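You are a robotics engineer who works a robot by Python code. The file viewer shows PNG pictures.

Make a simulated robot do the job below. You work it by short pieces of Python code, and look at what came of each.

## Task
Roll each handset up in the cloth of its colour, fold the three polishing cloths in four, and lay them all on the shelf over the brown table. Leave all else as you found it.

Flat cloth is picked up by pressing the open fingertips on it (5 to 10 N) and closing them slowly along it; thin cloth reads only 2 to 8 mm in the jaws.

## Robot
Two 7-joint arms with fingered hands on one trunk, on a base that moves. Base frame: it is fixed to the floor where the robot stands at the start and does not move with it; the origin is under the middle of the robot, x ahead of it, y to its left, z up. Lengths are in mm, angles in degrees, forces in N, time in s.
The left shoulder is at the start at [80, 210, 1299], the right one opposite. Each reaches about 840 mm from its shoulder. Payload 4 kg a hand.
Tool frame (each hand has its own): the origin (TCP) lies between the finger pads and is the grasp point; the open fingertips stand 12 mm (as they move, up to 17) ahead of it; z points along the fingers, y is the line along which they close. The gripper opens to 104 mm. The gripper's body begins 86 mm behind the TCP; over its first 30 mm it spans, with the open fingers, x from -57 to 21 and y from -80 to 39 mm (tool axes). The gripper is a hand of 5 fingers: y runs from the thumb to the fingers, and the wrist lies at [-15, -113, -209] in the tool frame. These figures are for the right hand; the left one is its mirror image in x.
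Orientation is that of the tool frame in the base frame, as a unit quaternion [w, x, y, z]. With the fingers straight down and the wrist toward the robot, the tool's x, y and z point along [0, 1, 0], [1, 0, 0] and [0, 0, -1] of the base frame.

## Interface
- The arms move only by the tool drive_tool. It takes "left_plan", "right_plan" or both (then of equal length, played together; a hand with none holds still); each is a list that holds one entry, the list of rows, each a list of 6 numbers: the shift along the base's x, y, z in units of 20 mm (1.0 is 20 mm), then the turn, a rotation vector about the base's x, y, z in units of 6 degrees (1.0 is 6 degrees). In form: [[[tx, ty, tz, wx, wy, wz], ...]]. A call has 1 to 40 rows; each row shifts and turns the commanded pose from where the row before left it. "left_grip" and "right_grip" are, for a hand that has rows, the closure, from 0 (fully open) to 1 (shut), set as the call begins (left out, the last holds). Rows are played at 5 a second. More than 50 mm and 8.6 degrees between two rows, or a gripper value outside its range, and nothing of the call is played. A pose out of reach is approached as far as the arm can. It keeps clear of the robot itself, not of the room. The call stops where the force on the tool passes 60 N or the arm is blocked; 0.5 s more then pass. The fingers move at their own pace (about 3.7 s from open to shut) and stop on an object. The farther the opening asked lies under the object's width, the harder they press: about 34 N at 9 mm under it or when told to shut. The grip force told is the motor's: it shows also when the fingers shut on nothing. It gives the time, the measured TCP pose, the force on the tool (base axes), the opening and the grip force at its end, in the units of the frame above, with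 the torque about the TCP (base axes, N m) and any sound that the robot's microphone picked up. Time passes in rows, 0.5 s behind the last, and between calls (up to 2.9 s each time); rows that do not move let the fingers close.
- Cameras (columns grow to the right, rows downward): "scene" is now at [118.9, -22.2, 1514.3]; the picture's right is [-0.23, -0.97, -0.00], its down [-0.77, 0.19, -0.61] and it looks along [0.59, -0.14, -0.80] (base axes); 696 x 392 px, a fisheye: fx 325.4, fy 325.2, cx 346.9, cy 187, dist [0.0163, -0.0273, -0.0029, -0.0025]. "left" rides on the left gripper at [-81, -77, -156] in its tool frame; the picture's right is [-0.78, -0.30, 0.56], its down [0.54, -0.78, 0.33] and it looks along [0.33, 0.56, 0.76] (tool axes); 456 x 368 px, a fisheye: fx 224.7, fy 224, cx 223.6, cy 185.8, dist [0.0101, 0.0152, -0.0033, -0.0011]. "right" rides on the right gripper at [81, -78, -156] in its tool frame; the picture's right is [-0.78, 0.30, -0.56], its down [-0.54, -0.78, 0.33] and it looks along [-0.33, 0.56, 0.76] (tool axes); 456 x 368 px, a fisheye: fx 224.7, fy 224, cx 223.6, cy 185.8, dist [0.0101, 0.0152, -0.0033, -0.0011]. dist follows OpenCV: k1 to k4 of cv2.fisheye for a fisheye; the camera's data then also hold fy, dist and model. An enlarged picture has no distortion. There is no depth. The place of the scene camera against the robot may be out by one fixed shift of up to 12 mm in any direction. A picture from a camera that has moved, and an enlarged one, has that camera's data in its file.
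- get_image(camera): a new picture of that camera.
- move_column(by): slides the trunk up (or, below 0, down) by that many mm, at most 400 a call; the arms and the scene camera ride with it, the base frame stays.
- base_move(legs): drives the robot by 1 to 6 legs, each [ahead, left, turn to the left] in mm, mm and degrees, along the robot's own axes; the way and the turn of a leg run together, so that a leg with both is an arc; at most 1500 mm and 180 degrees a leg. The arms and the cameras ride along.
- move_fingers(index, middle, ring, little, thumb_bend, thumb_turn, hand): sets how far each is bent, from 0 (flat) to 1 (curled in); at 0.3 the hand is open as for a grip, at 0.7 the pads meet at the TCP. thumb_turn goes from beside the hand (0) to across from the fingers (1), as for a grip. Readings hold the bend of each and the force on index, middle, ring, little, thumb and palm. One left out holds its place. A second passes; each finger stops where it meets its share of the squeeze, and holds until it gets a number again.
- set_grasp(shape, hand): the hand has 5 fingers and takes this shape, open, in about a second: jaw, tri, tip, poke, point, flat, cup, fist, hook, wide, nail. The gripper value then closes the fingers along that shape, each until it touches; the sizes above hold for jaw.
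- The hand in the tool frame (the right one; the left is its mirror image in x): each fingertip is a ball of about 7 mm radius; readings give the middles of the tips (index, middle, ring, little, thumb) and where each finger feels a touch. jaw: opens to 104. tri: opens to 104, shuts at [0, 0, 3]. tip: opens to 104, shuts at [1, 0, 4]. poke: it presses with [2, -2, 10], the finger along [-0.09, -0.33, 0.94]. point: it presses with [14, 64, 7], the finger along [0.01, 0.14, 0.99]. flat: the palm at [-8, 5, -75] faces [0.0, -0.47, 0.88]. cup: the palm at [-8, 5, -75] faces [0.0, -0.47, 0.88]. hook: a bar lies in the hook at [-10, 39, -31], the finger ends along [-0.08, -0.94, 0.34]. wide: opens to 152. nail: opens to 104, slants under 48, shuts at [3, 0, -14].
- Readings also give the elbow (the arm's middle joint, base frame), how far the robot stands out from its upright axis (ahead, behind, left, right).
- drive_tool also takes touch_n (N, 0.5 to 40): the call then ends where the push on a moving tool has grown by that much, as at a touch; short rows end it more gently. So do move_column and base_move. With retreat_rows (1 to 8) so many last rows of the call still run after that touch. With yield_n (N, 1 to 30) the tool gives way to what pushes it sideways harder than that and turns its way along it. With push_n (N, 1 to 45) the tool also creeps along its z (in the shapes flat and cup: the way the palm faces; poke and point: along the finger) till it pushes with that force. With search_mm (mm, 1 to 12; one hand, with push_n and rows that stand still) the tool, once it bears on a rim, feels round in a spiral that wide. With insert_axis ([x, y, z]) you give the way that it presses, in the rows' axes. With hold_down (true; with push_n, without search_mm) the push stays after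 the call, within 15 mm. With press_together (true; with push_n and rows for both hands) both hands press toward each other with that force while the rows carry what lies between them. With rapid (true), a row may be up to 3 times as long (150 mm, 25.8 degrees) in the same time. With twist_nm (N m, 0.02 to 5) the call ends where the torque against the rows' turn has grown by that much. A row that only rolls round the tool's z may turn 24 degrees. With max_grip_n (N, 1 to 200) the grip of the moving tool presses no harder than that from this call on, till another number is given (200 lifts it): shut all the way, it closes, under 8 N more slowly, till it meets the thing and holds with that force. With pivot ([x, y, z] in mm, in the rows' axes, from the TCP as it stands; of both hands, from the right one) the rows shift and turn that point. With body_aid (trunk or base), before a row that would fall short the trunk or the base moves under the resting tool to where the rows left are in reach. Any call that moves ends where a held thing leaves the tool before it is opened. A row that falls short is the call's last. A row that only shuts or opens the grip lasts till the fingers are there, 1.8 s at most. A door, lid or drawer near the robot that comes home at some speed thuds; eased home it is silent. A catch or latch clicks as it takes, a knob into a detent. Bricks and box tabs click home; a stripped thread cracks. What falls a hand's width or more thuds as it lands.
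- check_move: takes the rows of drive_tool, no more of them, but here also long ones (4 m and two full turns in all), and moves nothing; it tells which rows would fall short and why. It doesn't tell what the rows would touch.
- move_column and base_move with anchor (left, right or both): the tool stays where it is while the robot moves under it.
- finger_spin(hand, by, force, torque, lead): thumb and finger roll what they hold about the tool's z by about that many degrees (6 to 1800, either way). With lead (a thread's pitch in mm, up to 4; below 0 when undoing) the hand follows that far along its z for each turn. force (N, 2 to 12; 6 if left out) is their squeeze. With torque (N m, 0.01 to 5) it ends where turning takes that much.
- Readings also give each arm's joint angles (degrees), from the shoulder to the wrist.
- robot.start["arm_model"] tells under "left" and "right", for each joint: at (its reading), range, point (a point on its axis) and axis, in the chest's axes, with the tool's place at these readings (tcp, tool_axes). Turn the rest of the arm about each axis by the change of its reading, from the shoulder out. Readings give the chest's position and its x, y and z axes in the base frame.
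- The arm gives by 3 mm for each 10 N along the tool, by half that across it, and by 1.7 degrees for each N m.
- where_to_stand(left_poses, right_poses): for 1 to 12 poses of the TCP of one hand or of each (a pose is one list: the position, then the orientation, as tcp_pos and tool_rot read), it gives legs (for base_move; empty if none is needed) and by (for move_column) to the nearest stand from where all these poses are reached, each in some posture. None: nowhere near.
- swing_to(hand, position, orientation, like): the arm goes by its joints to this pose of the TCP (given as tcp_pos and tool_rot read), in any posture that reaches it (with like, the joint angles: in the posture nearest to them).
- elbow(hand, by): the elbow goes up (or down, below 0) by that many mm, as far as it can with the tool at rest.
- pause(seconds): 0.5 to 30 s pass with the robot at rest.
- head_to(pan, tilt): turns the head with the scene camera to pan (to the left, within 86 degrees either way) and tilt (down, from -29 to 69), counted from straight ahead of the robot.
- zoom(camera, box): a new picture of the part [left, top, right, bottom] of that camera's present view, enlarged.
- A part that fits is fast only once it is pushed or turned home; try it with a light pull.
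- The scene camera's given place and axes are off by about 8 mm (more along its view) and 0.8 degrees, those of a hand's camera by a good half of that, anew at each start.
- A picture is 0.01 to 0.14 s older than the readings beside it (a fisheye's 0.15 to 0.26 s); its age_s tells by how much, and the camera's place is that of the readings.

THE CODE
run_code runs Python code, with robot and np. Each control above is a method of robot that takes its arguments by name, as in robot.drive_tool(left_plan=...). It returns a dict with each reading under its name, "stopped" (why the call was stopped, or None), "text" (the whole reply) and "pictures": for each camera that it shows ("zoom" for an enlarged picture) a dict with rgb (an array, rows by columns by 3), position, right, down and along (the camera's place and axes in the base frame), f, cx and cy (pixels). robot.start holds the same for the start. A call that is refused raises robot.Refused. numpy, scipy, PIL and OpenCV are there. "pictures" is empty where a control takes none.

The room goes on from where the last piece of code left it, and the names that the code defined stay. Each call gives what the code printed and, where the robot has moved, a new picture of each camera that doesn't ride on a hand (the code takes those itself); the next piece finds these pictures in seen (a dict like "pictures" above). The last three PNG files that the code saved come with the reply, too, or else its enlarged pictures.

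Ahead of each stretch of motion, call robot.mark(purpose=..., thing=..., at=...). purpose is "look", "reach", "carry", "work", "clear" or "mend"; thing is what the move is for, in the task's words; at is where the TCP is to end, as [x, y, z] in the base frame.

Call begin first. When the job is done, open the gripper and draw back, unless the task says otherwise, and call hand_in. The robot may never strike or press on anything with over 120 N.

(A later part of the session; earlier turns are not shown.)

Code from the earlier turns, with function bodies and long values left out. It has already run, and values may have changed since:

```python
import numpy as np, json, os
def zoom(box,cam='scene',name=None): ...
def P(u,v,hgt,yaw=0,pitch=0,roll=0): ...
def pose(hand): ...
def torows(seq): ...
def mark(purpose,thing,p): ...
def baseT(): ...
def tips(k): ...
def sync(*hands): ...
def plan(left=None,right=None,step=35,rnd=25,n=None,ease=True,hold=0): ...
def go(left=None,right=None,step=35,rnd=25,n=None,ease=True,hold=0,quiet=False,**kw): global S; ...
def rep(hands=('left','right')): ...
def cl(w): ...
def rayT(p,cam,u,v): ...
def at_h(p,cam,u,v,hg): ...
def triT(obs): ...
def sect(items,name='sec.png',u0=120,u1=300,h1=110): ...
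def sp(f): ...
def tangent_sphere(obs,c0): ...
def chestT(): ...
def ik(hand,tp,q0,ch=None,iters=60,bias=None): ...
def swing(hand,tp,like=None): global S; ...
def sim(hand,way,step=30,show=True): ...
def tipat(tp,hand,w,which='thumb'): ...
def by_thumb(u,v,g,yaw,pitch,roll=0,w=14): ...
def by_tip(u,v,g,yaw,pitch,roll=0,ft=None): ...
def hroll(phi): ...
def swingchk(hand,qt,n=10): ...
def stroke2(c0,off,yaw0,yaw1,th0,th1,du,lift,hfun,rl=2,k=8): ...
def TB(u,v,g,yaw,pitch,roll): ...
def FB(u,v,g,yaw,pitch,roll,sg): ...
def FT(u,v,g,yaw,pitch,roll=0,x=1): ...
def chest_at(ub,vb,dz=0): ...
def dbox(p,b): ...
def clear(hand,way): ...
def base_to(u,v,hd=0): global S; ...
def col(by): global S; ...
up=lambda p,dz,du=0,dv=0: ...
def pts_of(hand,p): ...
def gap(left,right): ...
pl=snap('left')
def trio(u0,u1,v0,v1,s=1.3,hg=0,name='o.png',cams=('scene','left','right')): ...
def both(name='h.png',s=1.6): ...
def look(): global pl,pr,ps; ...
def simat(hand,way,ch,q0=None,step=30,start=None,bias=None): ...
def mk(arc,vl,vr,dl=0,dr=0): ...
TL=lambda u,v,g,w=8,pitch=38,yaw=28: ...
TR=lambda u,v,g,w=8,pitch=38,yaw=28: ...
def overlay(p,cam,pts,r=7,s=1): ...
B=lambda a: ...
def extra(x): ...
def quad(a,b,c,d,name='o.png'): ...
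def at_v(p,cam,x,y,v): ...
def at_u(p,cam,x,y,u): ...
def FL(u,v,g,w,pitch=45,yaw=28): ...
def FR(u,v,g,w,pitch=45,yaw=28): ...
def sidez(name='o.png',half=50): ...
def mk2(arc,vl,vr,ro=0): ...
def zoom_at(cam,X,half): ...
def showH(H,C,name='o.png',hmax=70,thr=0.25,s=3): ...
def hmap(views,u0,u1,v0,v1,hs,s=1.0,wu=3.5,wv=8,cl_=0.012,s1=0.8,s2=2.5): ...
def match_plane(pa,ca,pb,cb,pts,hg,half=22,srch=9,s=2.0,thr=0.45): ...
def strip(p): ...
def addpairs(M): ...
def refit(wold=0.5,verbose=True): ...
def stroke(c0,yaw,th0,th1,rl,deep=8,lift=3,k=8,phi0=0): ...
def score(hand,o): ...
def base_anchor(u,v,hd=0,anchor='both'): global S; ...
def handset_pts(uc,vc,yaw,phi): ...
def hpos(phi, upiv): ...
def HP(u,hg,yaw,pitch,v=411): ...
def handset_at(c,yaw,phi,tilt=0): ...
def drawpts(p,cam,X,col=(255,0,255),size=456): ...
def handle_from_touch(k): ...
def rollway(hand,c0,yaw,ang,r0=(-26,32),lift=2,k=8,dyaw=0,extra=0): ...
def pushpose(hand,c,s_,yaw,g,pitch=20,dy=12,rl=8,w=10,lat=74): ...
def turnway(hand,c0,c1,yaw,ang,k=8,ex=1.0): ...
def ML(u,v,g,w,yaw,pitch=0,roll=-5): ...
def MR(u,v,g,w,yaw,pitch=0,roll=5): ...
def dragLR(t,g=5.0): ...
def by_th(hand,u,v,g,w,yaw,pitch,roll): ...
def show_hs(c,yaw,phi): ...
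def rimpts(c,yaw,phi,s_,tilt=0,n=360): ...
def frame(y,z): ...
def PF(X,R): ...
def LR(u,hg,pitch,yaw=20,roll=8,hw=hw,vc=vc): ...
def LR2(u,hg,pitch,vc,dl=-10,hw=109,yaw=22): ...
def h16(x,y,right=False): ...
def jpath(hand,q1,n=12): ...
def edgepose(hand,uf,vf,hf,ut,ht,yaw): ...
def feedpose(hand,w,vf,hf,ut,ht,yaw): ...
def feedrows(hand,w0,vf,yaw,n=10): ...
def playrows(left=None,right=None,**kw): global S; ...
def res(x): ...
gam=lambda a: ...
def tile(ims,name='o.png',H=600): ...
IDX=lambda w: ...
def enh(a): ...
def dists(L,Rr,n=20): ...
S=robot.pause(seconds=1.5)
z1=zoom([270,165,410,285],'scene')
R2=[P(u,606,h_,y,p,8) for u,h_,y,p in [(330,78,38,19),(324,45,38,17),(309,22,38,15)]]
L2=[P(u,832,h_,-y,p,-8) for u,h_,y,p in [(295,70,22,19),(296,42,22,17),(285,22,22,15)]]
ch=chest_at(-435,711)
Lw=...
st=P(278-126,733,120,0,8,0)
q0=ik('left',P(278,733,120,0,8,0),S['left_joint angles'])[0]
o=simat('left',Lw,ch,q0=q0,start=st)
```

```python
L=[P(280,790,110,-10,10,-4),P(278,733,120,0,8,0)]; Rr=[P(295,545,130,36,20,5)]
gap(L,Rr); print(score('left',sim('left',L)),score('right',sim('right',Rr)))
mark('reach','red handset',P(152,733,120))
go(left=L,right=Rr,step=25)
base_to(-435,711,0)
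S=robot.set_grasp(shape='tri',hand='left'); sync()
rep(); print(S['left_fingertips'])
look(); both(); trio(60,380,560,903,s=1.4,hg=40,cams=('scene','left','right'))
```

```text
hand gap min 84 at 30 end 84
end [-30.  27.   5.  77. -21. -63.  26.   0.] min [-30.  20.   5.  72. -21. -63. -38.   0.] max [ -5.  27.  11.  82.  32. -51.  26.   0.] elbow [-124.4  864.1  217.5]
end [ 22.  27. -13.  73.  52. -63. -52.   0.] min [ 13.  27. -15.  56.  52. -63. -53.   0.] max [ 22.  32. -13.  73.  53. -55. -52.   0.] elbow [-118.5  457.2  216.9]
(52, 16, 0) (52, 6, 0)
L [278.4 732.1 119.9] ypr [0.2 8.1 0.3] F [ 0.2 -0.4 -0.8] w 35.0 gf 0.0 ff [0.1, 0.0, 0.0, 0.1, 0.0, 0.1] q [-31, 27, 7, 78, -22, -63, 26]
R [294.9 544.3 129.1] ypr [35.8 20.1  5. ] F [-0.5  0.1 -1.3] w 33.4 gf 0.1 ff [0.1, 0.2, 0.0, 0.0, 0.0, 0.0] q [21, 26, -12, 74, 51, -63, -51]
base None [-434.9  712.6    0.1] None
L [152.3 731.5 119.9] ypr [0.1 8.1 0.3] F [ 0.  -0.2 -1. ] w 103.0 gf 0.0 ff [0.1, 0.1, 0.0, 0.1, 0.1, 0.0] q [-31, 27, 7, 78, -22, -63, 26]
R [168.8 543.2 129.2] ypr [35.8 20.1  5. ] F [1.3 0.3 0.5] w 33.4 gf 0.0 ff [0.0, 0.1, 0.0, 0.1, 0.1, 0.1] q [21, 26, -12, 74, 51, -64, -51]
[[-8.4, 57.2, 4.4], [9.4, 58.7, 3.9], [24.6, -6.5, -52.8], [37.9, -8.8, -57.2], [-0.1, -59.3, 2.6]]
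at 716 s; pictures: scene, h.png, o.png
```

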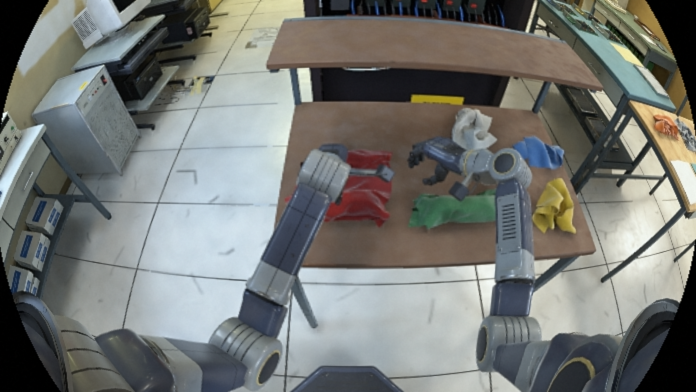

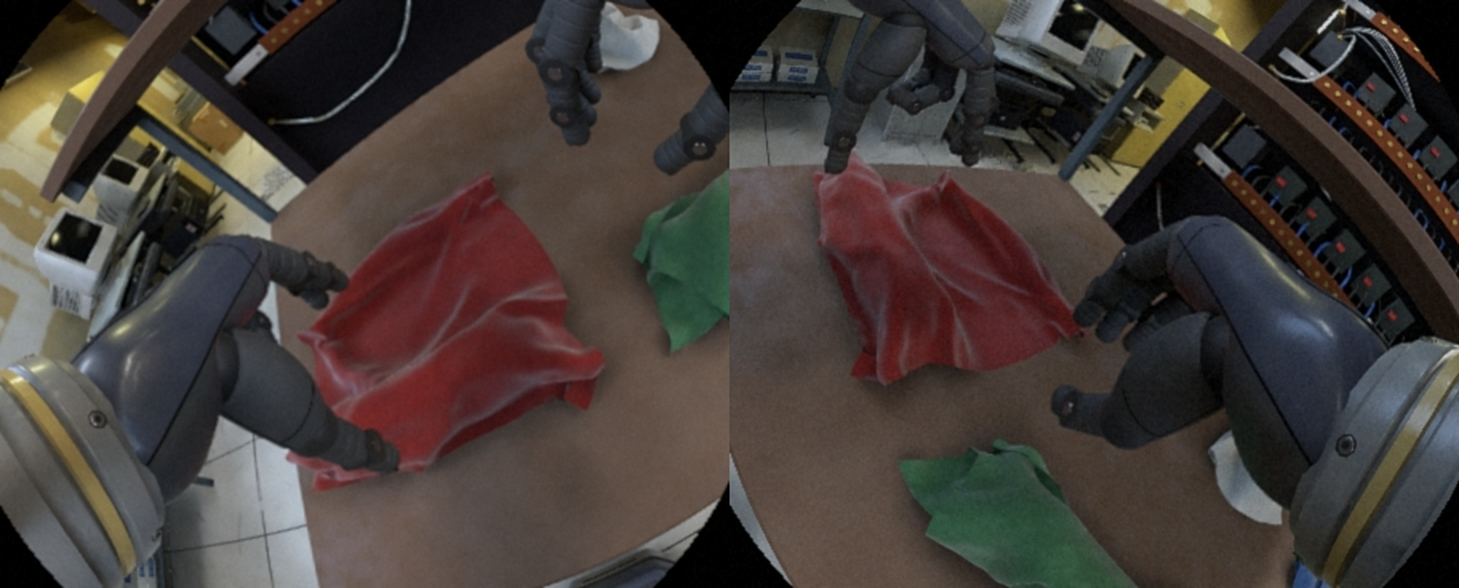

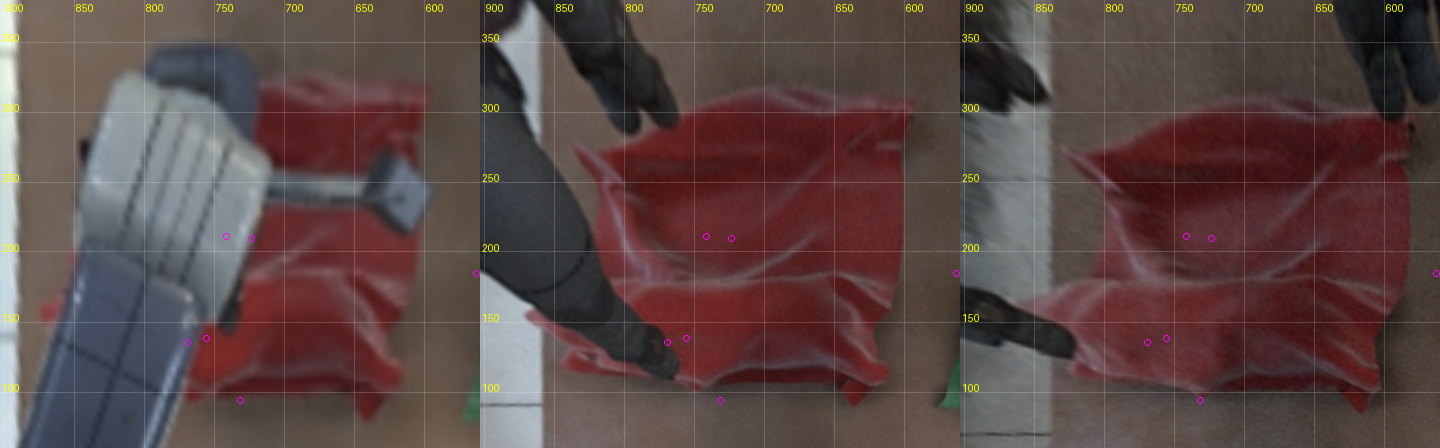

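```python
g=P(151,733,35,0,8,0)
mark('reach','red handset',g)
go(left=[P(151,733,85,0,8,0)],n=6,left_grip=1-48/104,quiet=True)
go(left=[g],step=10,touch_n=8)
look(); both()
```

```text
L [150.8 732.8  35. ] ypr [ 0.2  8.2 -0.3] F [-0.4  0.4 -1.1] w 47.9 gf 0.2 ff [0.0, 0.1, 0.0, 0.1, 0.0, 0.0] q [-31, 24, 7, 66, -25, -49, 33]
at 720 s; pictures: scene, h.png
```

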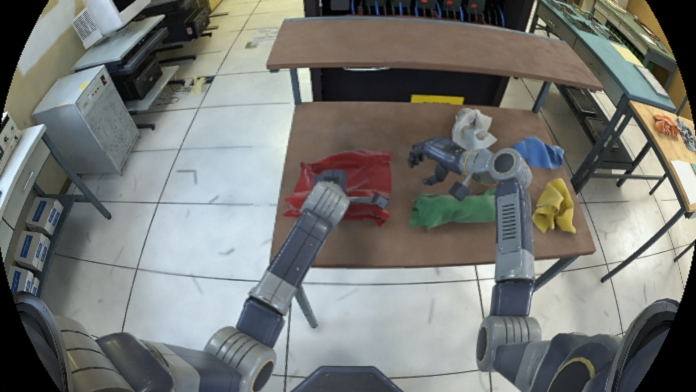

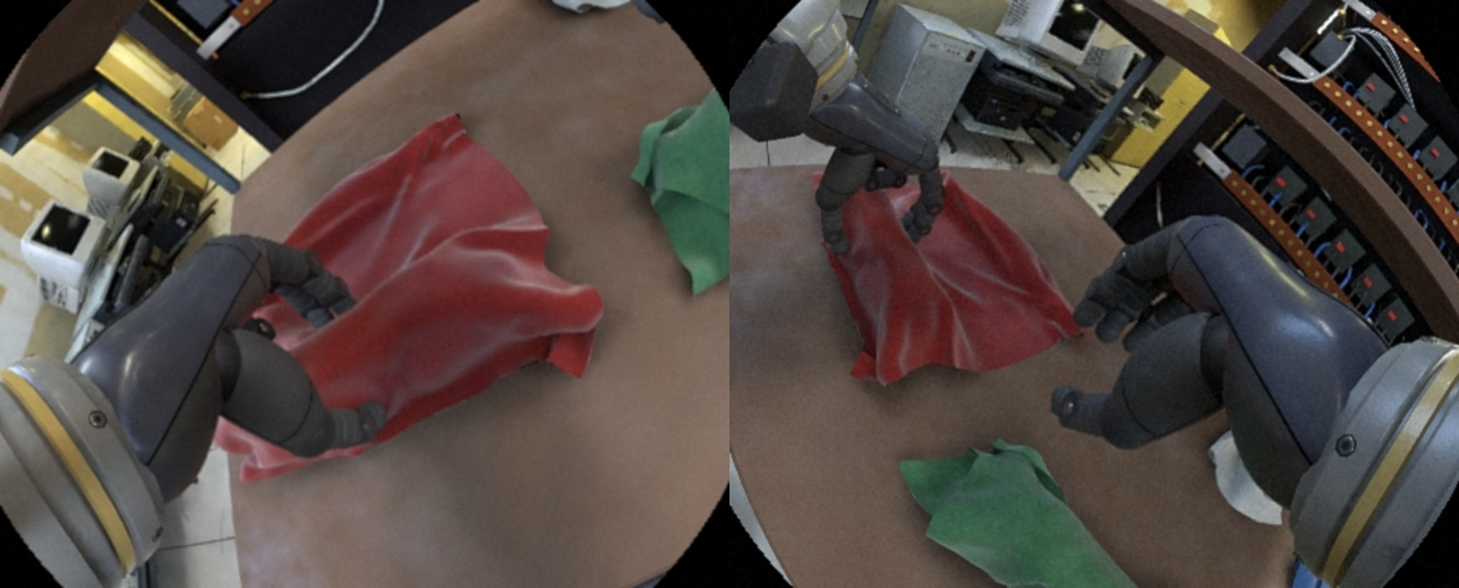

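```python
mark('work','red handset',g)
go(left=[g],n=1,ease=False,hold=7,left_grip=1,max_grip_n=20)
print(tips('left'))
look(); both()
```

```text
L [150.1 732.7  35.4] ypr [ 0.1  8.2 -0.2] F [-0.   0.4  1.2] w 16.7 gf 19.8 ff [0.8, 1.4, 0.0, 0.1, 1.3, 0.0] q [-31, 23, 7, 66, -25, -49, 33]
[[164.3 724.9  32. ]
 [163.9 742.8  31.9]
 [136.8 757.3 100.4]
 [134.  769.6 105. ]
 [123.2 734.   28. ]]
at 724 s; pictures: scene, h.png
```

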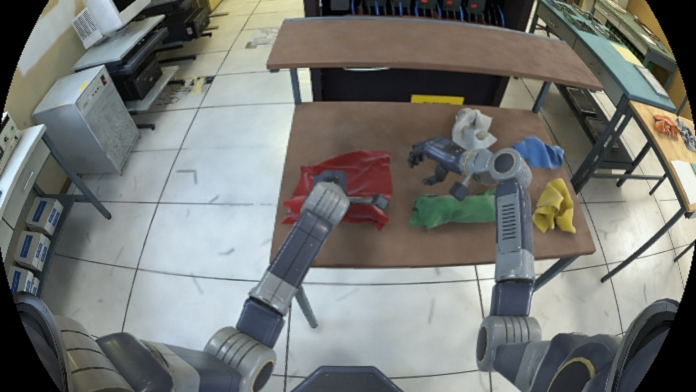

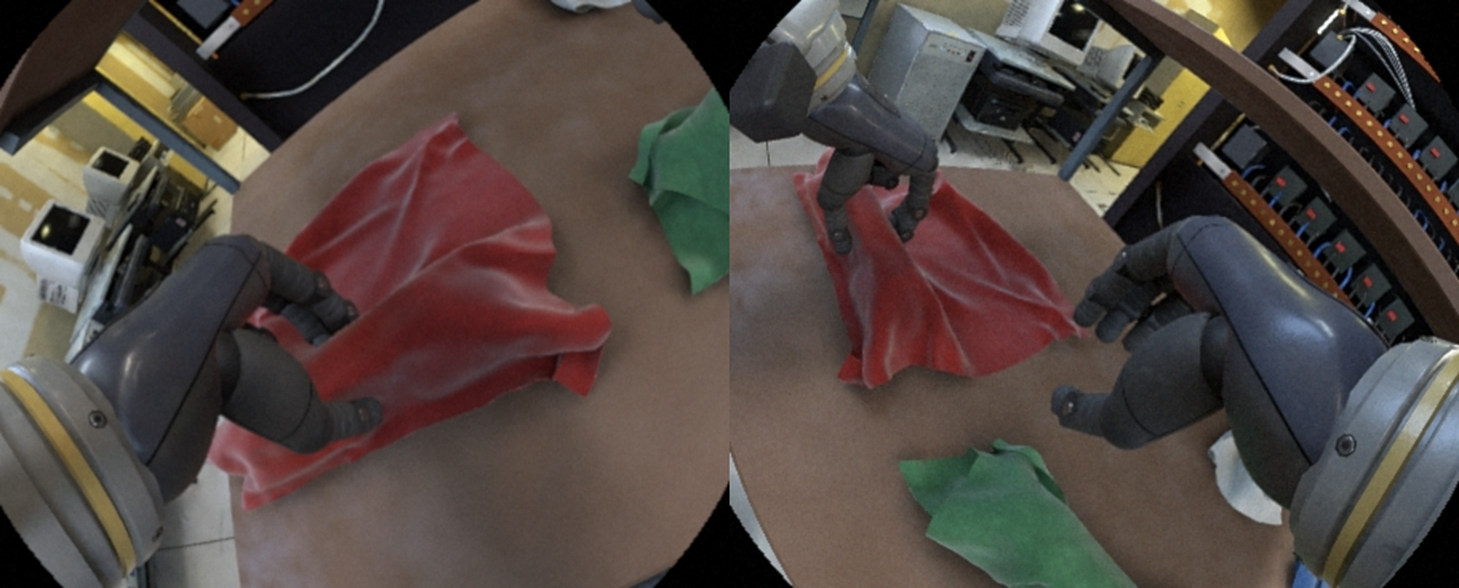

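```python
mark('work','red handset',P(20,733,272))
go(left=[P(148,733,70,0,8,0),P(115,733,160,0,8,0)],step=14)
look(); both()
```

```text
L [114.6 732.7 160.2] ypr [ 0.1  8.2 -0.2] F [ 0.9  0.  -3.6] w 11.4 gf 19.8 ff [4.2, 1.4, 0.0, 0.0, 1.7, 0.0] q [-33, 24, 6, 90, -22, -73, 25]
at 727 s; pictures: scene, h.png
```

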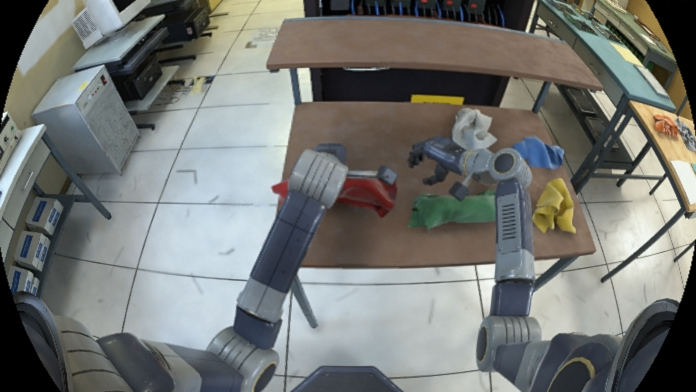

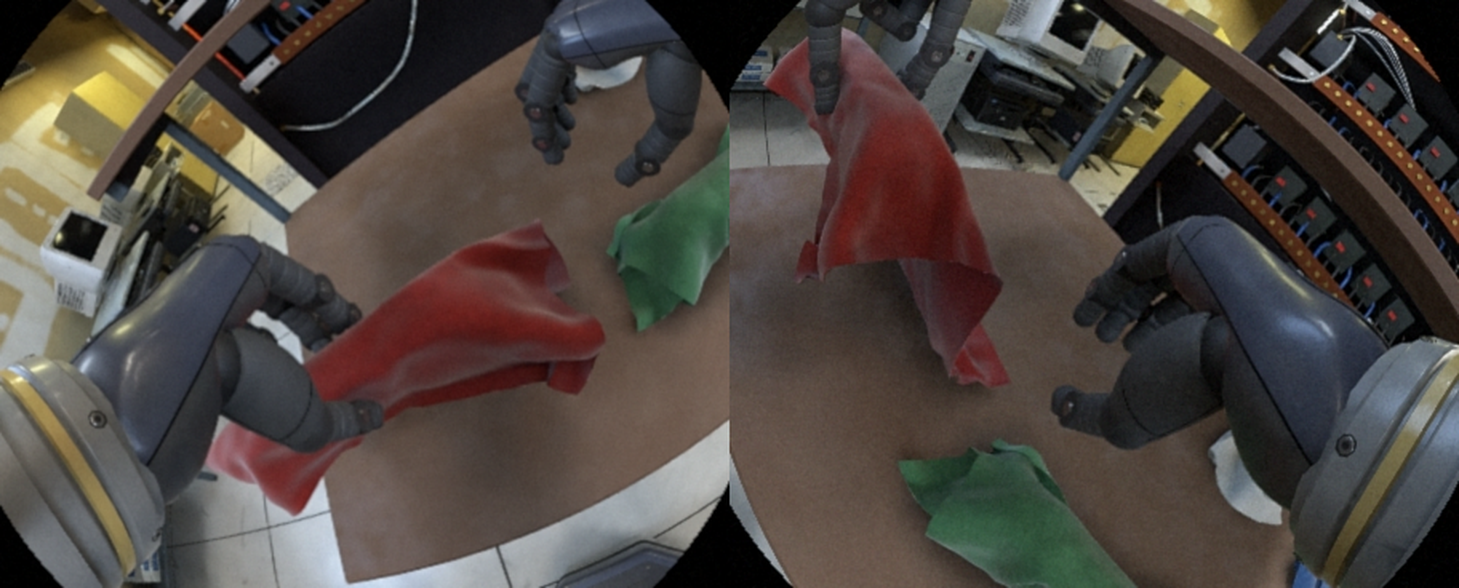

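```python
print(tips('left'),S['left_fingertips'])
z1=zoom([265,140,415,240],'scene'); z3=zoom([0,0,250,250],'right'); tile([z1,z3],'o.png',700)
```

```text
[[127.8 722.4 156.2]
 [126.4 744.8 156.5]
 [101.3 757.3 225.2]
 [ 98.5 769.5 229.8]
 [ 86.1 733.5 152.4]] [[-10.3, 12.4, 5.9], [12.1, 11.1, 5.3], [24.4, -3.9, -66.3], [36.6, -6.0, -71.3], [0.9, -29.4, 3.7]]
at 727 s; pictures: o.png
```

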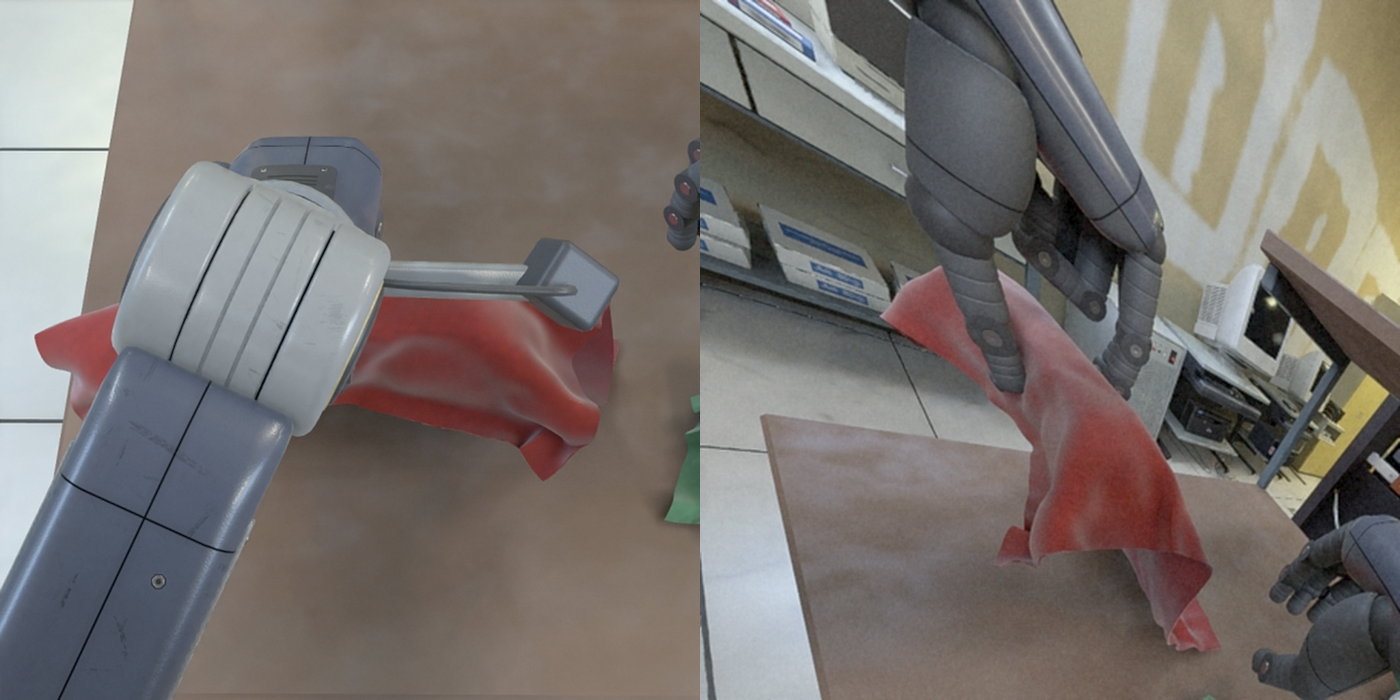

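```python
k7=456/700; s7=696/700
print('D',triT([(z1,'scene',543*s7,478*s7),(z3,'right',298*k7,562*k7),(pl,'left',*h16(577,393))]))
print('C',triT([(z1,'scene',38*s7,335*s7),(z3,'right',182*k7,317*k7)]))
print('A',triT([(pl,'left',*h16(568,278)),(z3,'right',520*k7,650*k7)]))
for t in (0,10,20):
    X=handset_at(np.array([107,735,160.]),0,0,t)
    globals()['I%d'%t]=drawpts(z3,'right',X,(0,255,255),600)
tile([I0,I10,I20],'o.png',600)
```

```text
D (array([ 57.8, 639.5, 111.2]), array([2.4, 1.5, 1. ]))
C (array([ 84. , 868.8, 131.1]), array([35.4, 35.4]))
A (array([190.5, 578. ,   8.6]), array([16.5, 16.5]))
at 727 s; pictures: o.png
```

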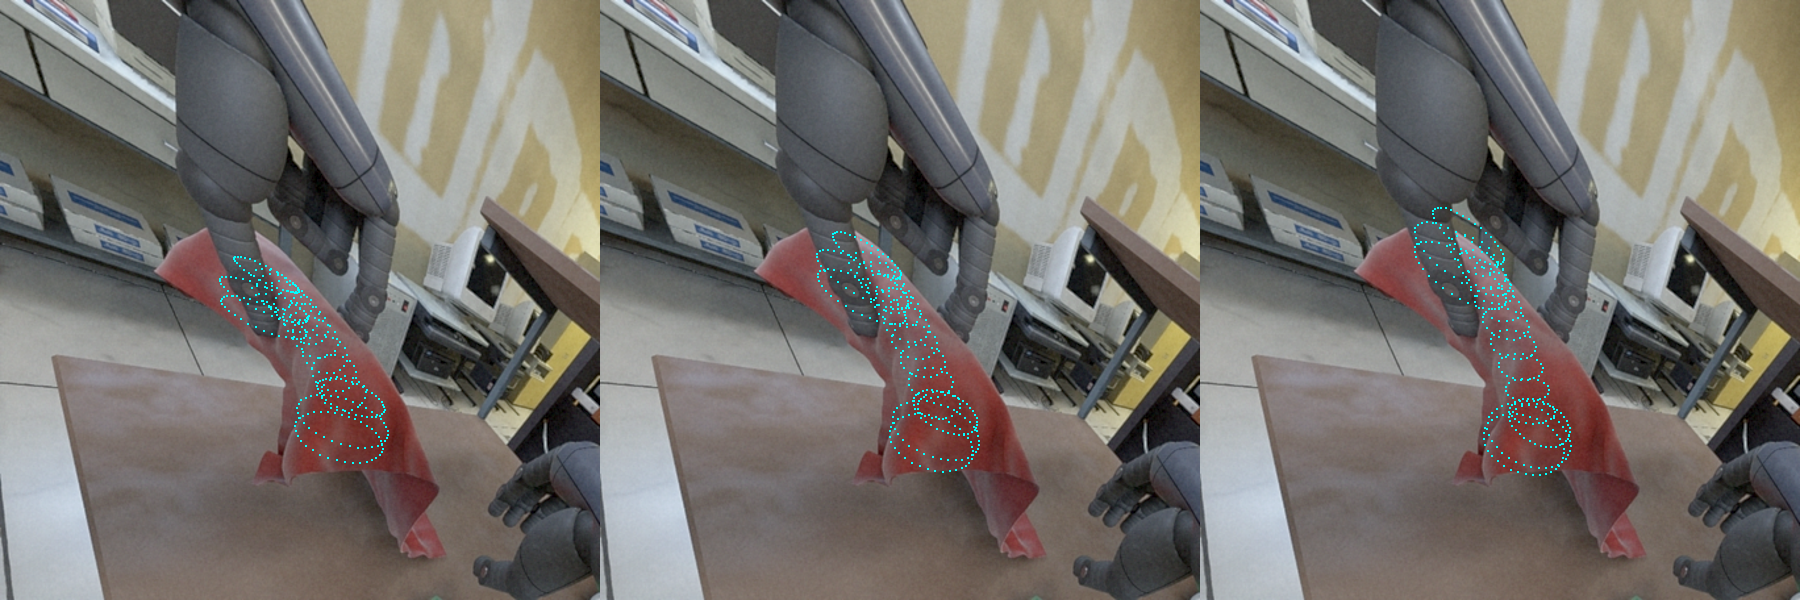

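```python
go(left=[P(70,733,235,0,8,-4),P(22,733,278,0,8,-6)],step=16,max_grip_n=25)
look(); both(); print(S['left_fingertips'])
```

```text
L [ 22.3 732.7 278.6] ypr [ 0.2  8.2 -6.1] F [-0.6 -0.6 -3.7] w 6.5 gf 25.2 ff [4.7, 4.2, 0.1, 0.1, 1.5, 0.0] q [-37, 26, 4, 117, -20, -100, 23]
[[-10.6, 8.7, 5.1], [8.0, 10.8, 6.8], [24.4, -3.9, -66.3], [36.6, -6.0, -71.3], [1.1, -30.6, 3.8]]
at 730 s; pictures: scene, h.png
```

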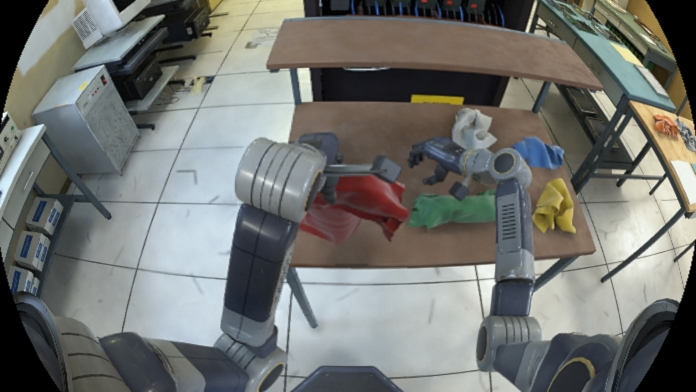

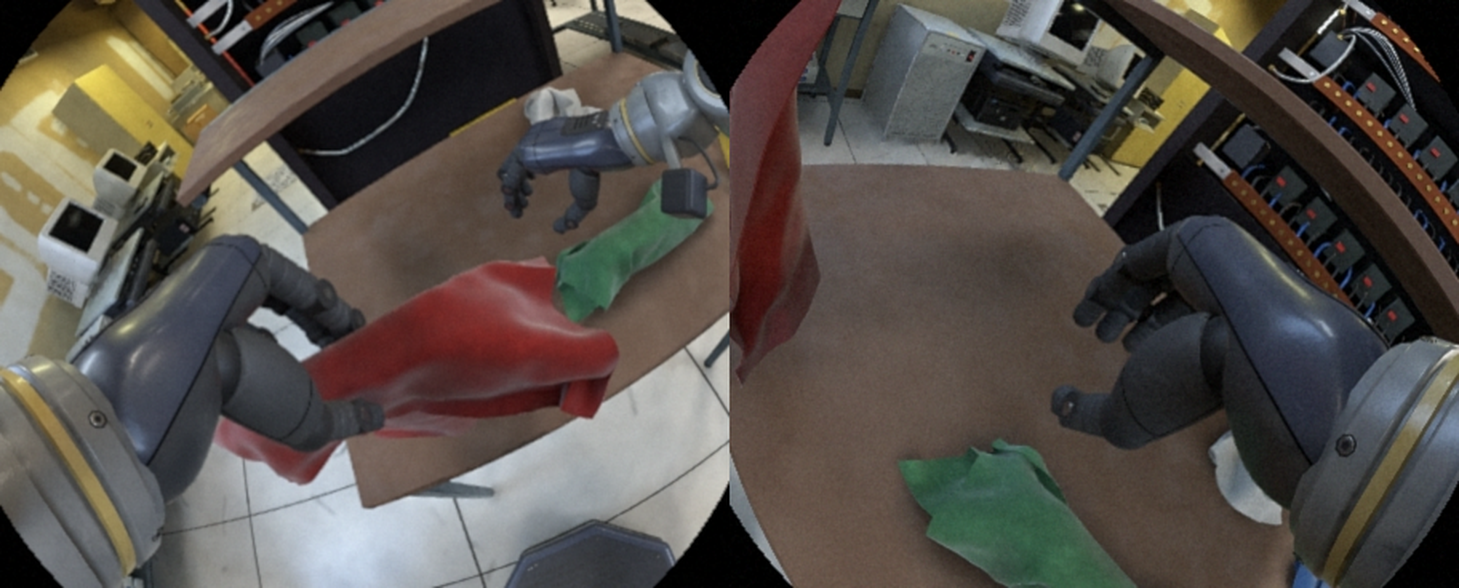

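```python
look(); z1=zoom([280,150,420,260],'scene'); z2=zoom([120,150,400,340],'left'); z3=zoom([0,80,160,260],'right'); tile([z1,z3],'o.png',700); tile([z2],'h.png',700)
```

```text
at 732 s; pictures: o.png, h.png
```

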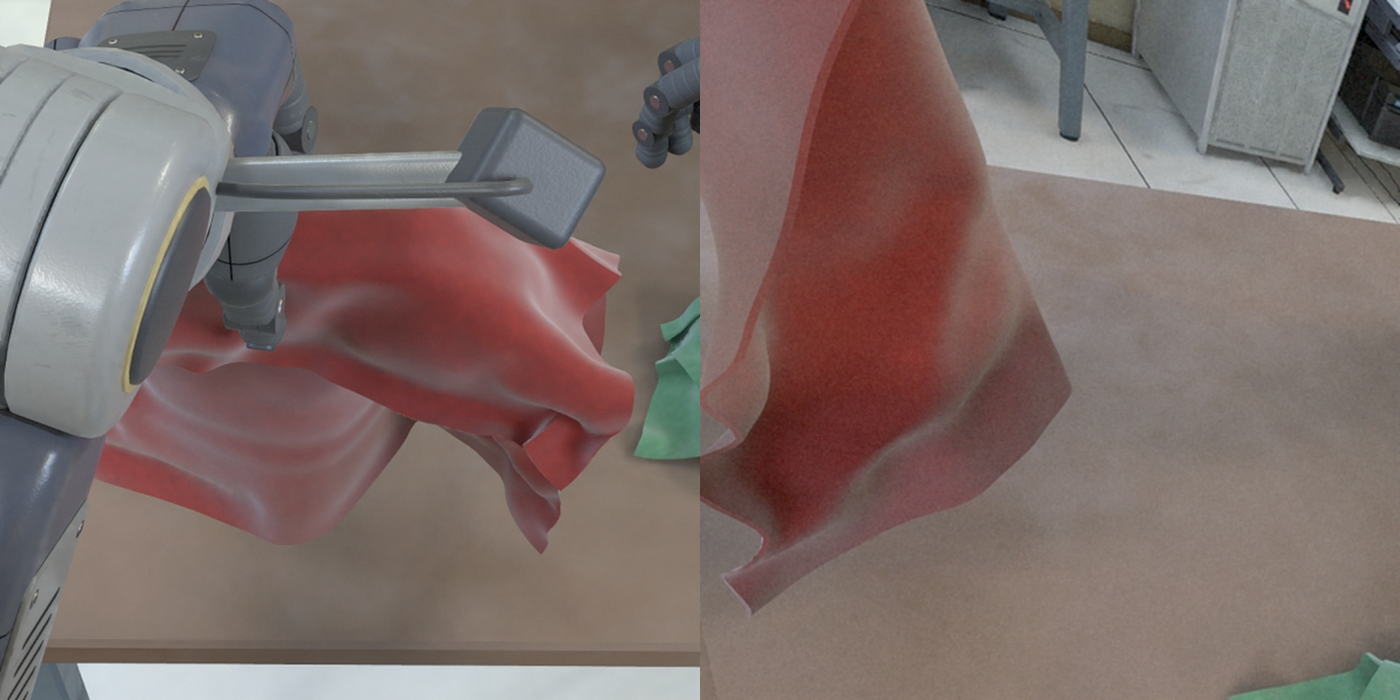

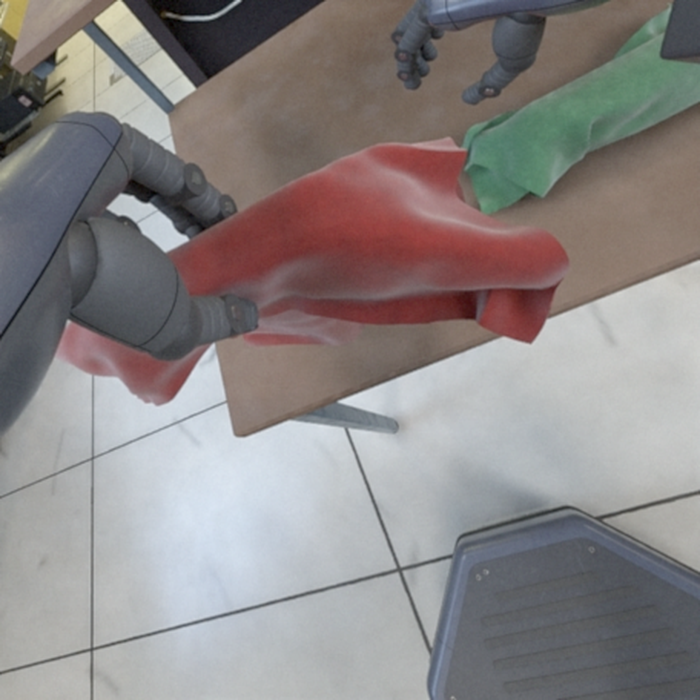

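```python
print('A',triT([(z1,'scene',543*s7,553*s7),(z3,'right',52*k7,613*k7)]))
for u in (0,20,40): print(u,'bulge',at_u(z1,'scene',290*s7,545*s7,u),'left',at_u(z1,'scene',100*s7,480*s7,u),'Lcam',at_u(z2,'left',247*k7,340*k7,u),at_u(z2,'left',350*k7,340*k7,u))
print('far fold',at_v(z3,'right',370*k7,392*k7,680),at_v(z3,'right',370*k7,392*k7,700))
```

```text
A (array([ 12.3, 621.4,  67.2]), array([1.9, 1.9]))
0 bulge [  0.  732.3 101.5] left [  0.  804.7 157.1] Lcam [  0.  758.3 218.3] [  0.  716.2 138.8]
20 bulge [ 20.  734.4  60.9] left [ 20.  811.8 120.2] Lcam [ 20.  781.1 166.1] [ 20.  728.7  67. ]
40 bulge [ 40.  736.6  20.4] left [ 40.  818.8  83.4] Lcam [ 40. 804. 114.] [ 40.  741.2  -4.7]
far fold [ 80.4 680.   55.3] [ 87.  700.   30.9]
at 732 s; pictures: none, as the robot has not moved
```

```python
Lw=[P(u,733,h_,0,8,r) for u,h_,r in [(32,250,-6),(60,212,-6),(115,165,-6),(172,112,-5),(214,74,-4),(236,54,-3)]]
mark('work','red handset',P(238,733,38))
go(left=Lw,step=16,rnd=15)
look(); both(); z1=zoom([280,130,420,260],'scene'); tile([z1],'o.png',700)
```

```text
L [235.9 733.4  53.9] ypr [ 0.1  8.2 -3.3] F [-0.6 -0.2 -2. ] w 6.5 gf 25.0 ff [4.5, 3.9, 0.1, 0.0, 1.5, 0.1] q [-24, 39, 8, 47, -20, -42, 26]
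at 737 s; pictures: scene, h.png, o.png
```

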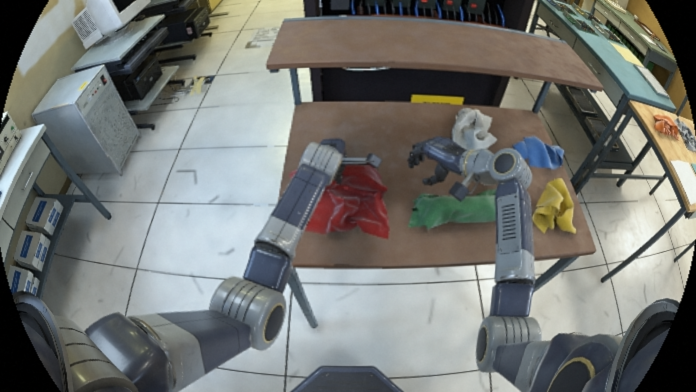

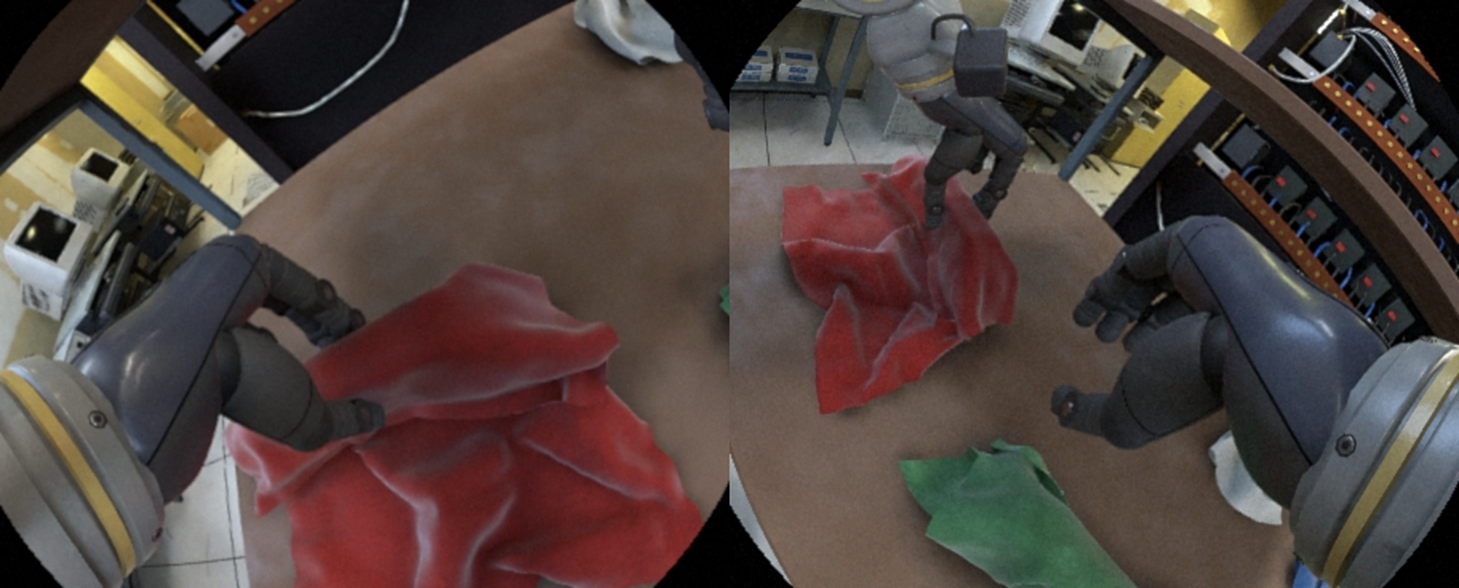

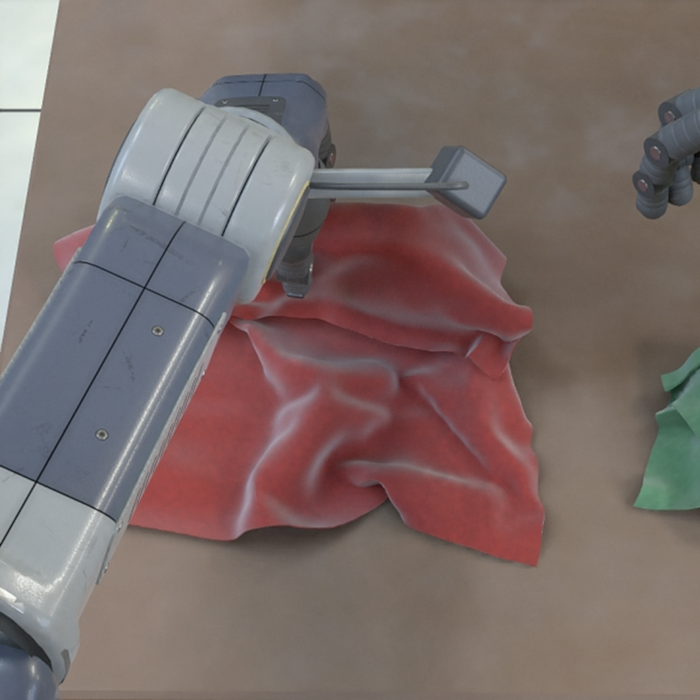

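```python
go(left=[P(239,733,39,0,8,-1)],step=5,touch_n=6)
p0=pose('left')
mark('clear','red handset',up(p0,70))
go(left=[up(p0,0,du=-3)],n=2,hold=6,left_grip=1-62/104)
go(left=[up(p0,45,du=-5),P(160,790,110,-14,18,0)],step=25)
look(); both(); trio(0,320,560,903,s=1.4,hg=5)
```

```text
L [239.1 732.9  38.8] ypr [ 0.2  8.1 -0.9] F [-0.2 -0.4 -1.6] w 6.5 gf 24.7 ff [4.5, 4.0, 0.0, 0.0, 1.5, 0.0] q [-24, 41, 7, 42, -24, -40, 30]
L [236.1 732.6  38.7] ypr [ 0.2  7.9 -1.1] F [-0.9  0.5 -0.8] w 63.8 gf 0.2 ff [0.0, 0.0, 0.1, 0.0, 0.0, 0.1] q [-24, 40, 7, 42, -24, -40, 30]
L [160.3 790.  110.7] ypr [-14.   18.3   0.1] F [ 0.6 -1.1 -2.1] w 63.8 gf 0.0 ff [0.0, 0.1, 0.0, 0.0, 0.0, 0.1] q [-18, 16, 7, 84, 2, -45, -5]
at 742 s; pictures: scene, h.png, o.png
```

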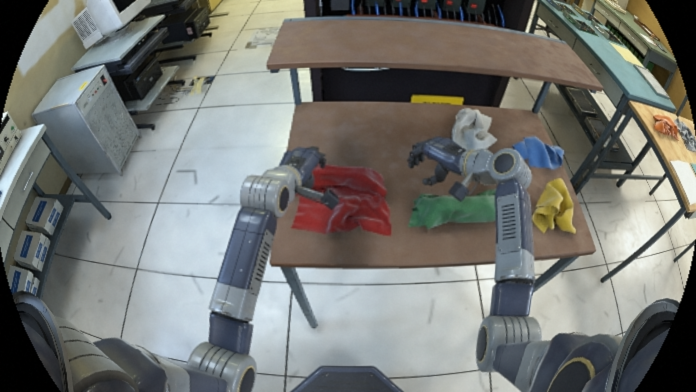

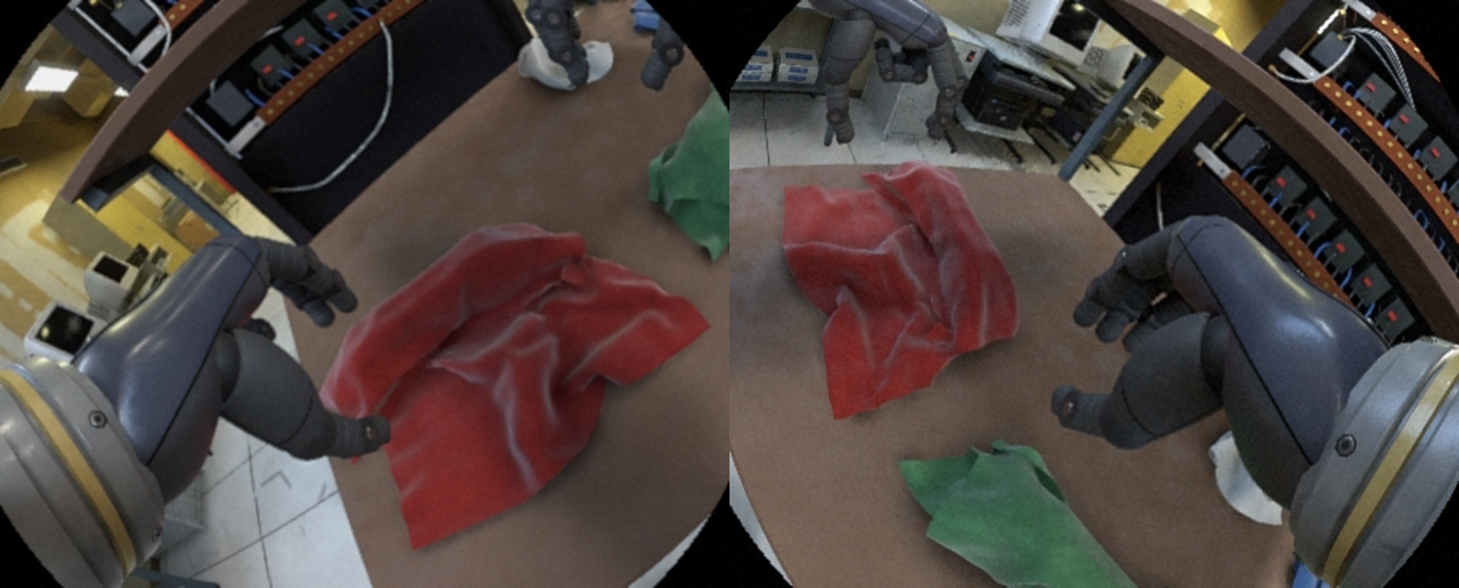

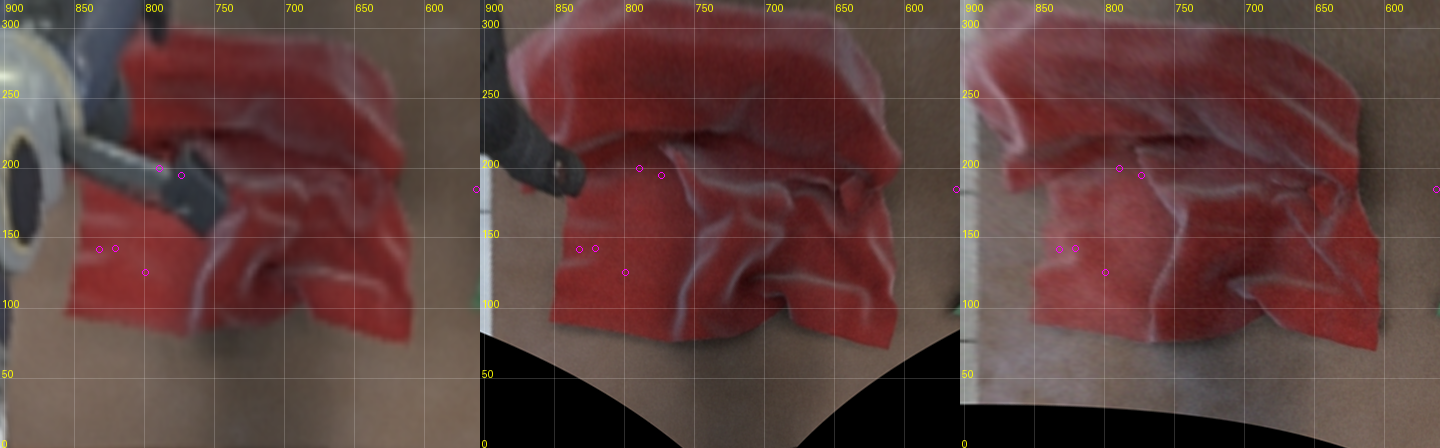

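```python
w=38
sync()
gl=FL(112,830,4.8,w,-5,16); gr=FR(101,630,4.8,w,-5,6)
L=[up(gl,30,du=4),up(gl,9)]; Rr=[P(110,600,95,18,5,2),up(gr,30,du=2),up(gr,9)]
dl=[FL(31,850,4.6,w,-5,20),feedpose('left',w,850,4.6,-18,-15,22)[0]]; dr=[FR(31,619,4.6,w,-5,16),feedpose('right',w,619,4.6,-18,-15,20)[0]]
print(feedpose('left',w,850,4.6,-18,-15,22)[1:],feedpose('right',w,619,4.6,-18,-15,20)[1:])
gap(L+dl,Rr+dr); print(score('left',sim('left',L+[gl]+dl)),score('right',sim('right',Rr+[gr]+dr)))
```

```text
(np.float64(23.270060794073473), np.float64(31.898585494905866)) (np.float64(23.27006079407187), np.float64(32.157730728842054))
hand gap min 31 at 13 end 125
end [-22. -17.  17.  90.  53. -21. -55.   0.] min [-22. -17.   7.  79.   2. -64. -55.   0.] max [-14.  17.  17.  95.  53. -21.  -5.   0.] elbow [-455.7  958.8  212.7]
end [ -4. -16.  -5.  90.  33. -16. -38.   0.] min [ -4. -16. -22.  73.  -4. -66. -52.   0.] max [ 21.  27.  -5.  94.  51. -16.  19.   0.] elbow [-455.6  494.3  211.3]
(49, 11, 0) (49, 11, 0)
at 742 s; pictures: none, as the robot has not moved
```

```python
mark('reach','red cloth',gr)
go(left=L,right=Rr,step=22,left_grip=1-w/104,right_grip=1-w/104)
look(); both(); trio(0,250,560,903,s=1.4,hg=3); print(tips('left')); print(tips('right'))
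```

```text
L [ 83.8 827.5  20. ] ypr [-15.8  -5.   -0.2] F [ 0.5 -0.5  1.2] w 35.7 gf 0.1 ff [0.1, 0.1, 0.0, 0.1, 0.0, 0.0] q [-15, 14, 8, 80, 3, -62, -10]
R [ 73.2 638.6  20. ] ypr [ 6.3 -4.9  0. ] F [-0.2 -0.3  1.2] w 36.9 gf 0.0 ff [0.1, 0.0, 0.0, 0.0, 0.0, 0.1] q [-1, 14, -22, 80, -4, -63, 18]
[[106.2 811.8  13. ]
 [111.3 829.1  13.7]
 [ 88.5 852.6  76.3]
 [ 89.8 863.6  82.3]
 [ 57.7 834.9  18.8]]
[[ 98.7 647.9  13.9]
 [ 99.8 630.6  13.5]
 [102.3 614.2  17.6]
 [107.8 599.6  29.6]
 [ 45.8 635.3  19.2]]
at 745 s; pictures: scene, h.png, o.png
```

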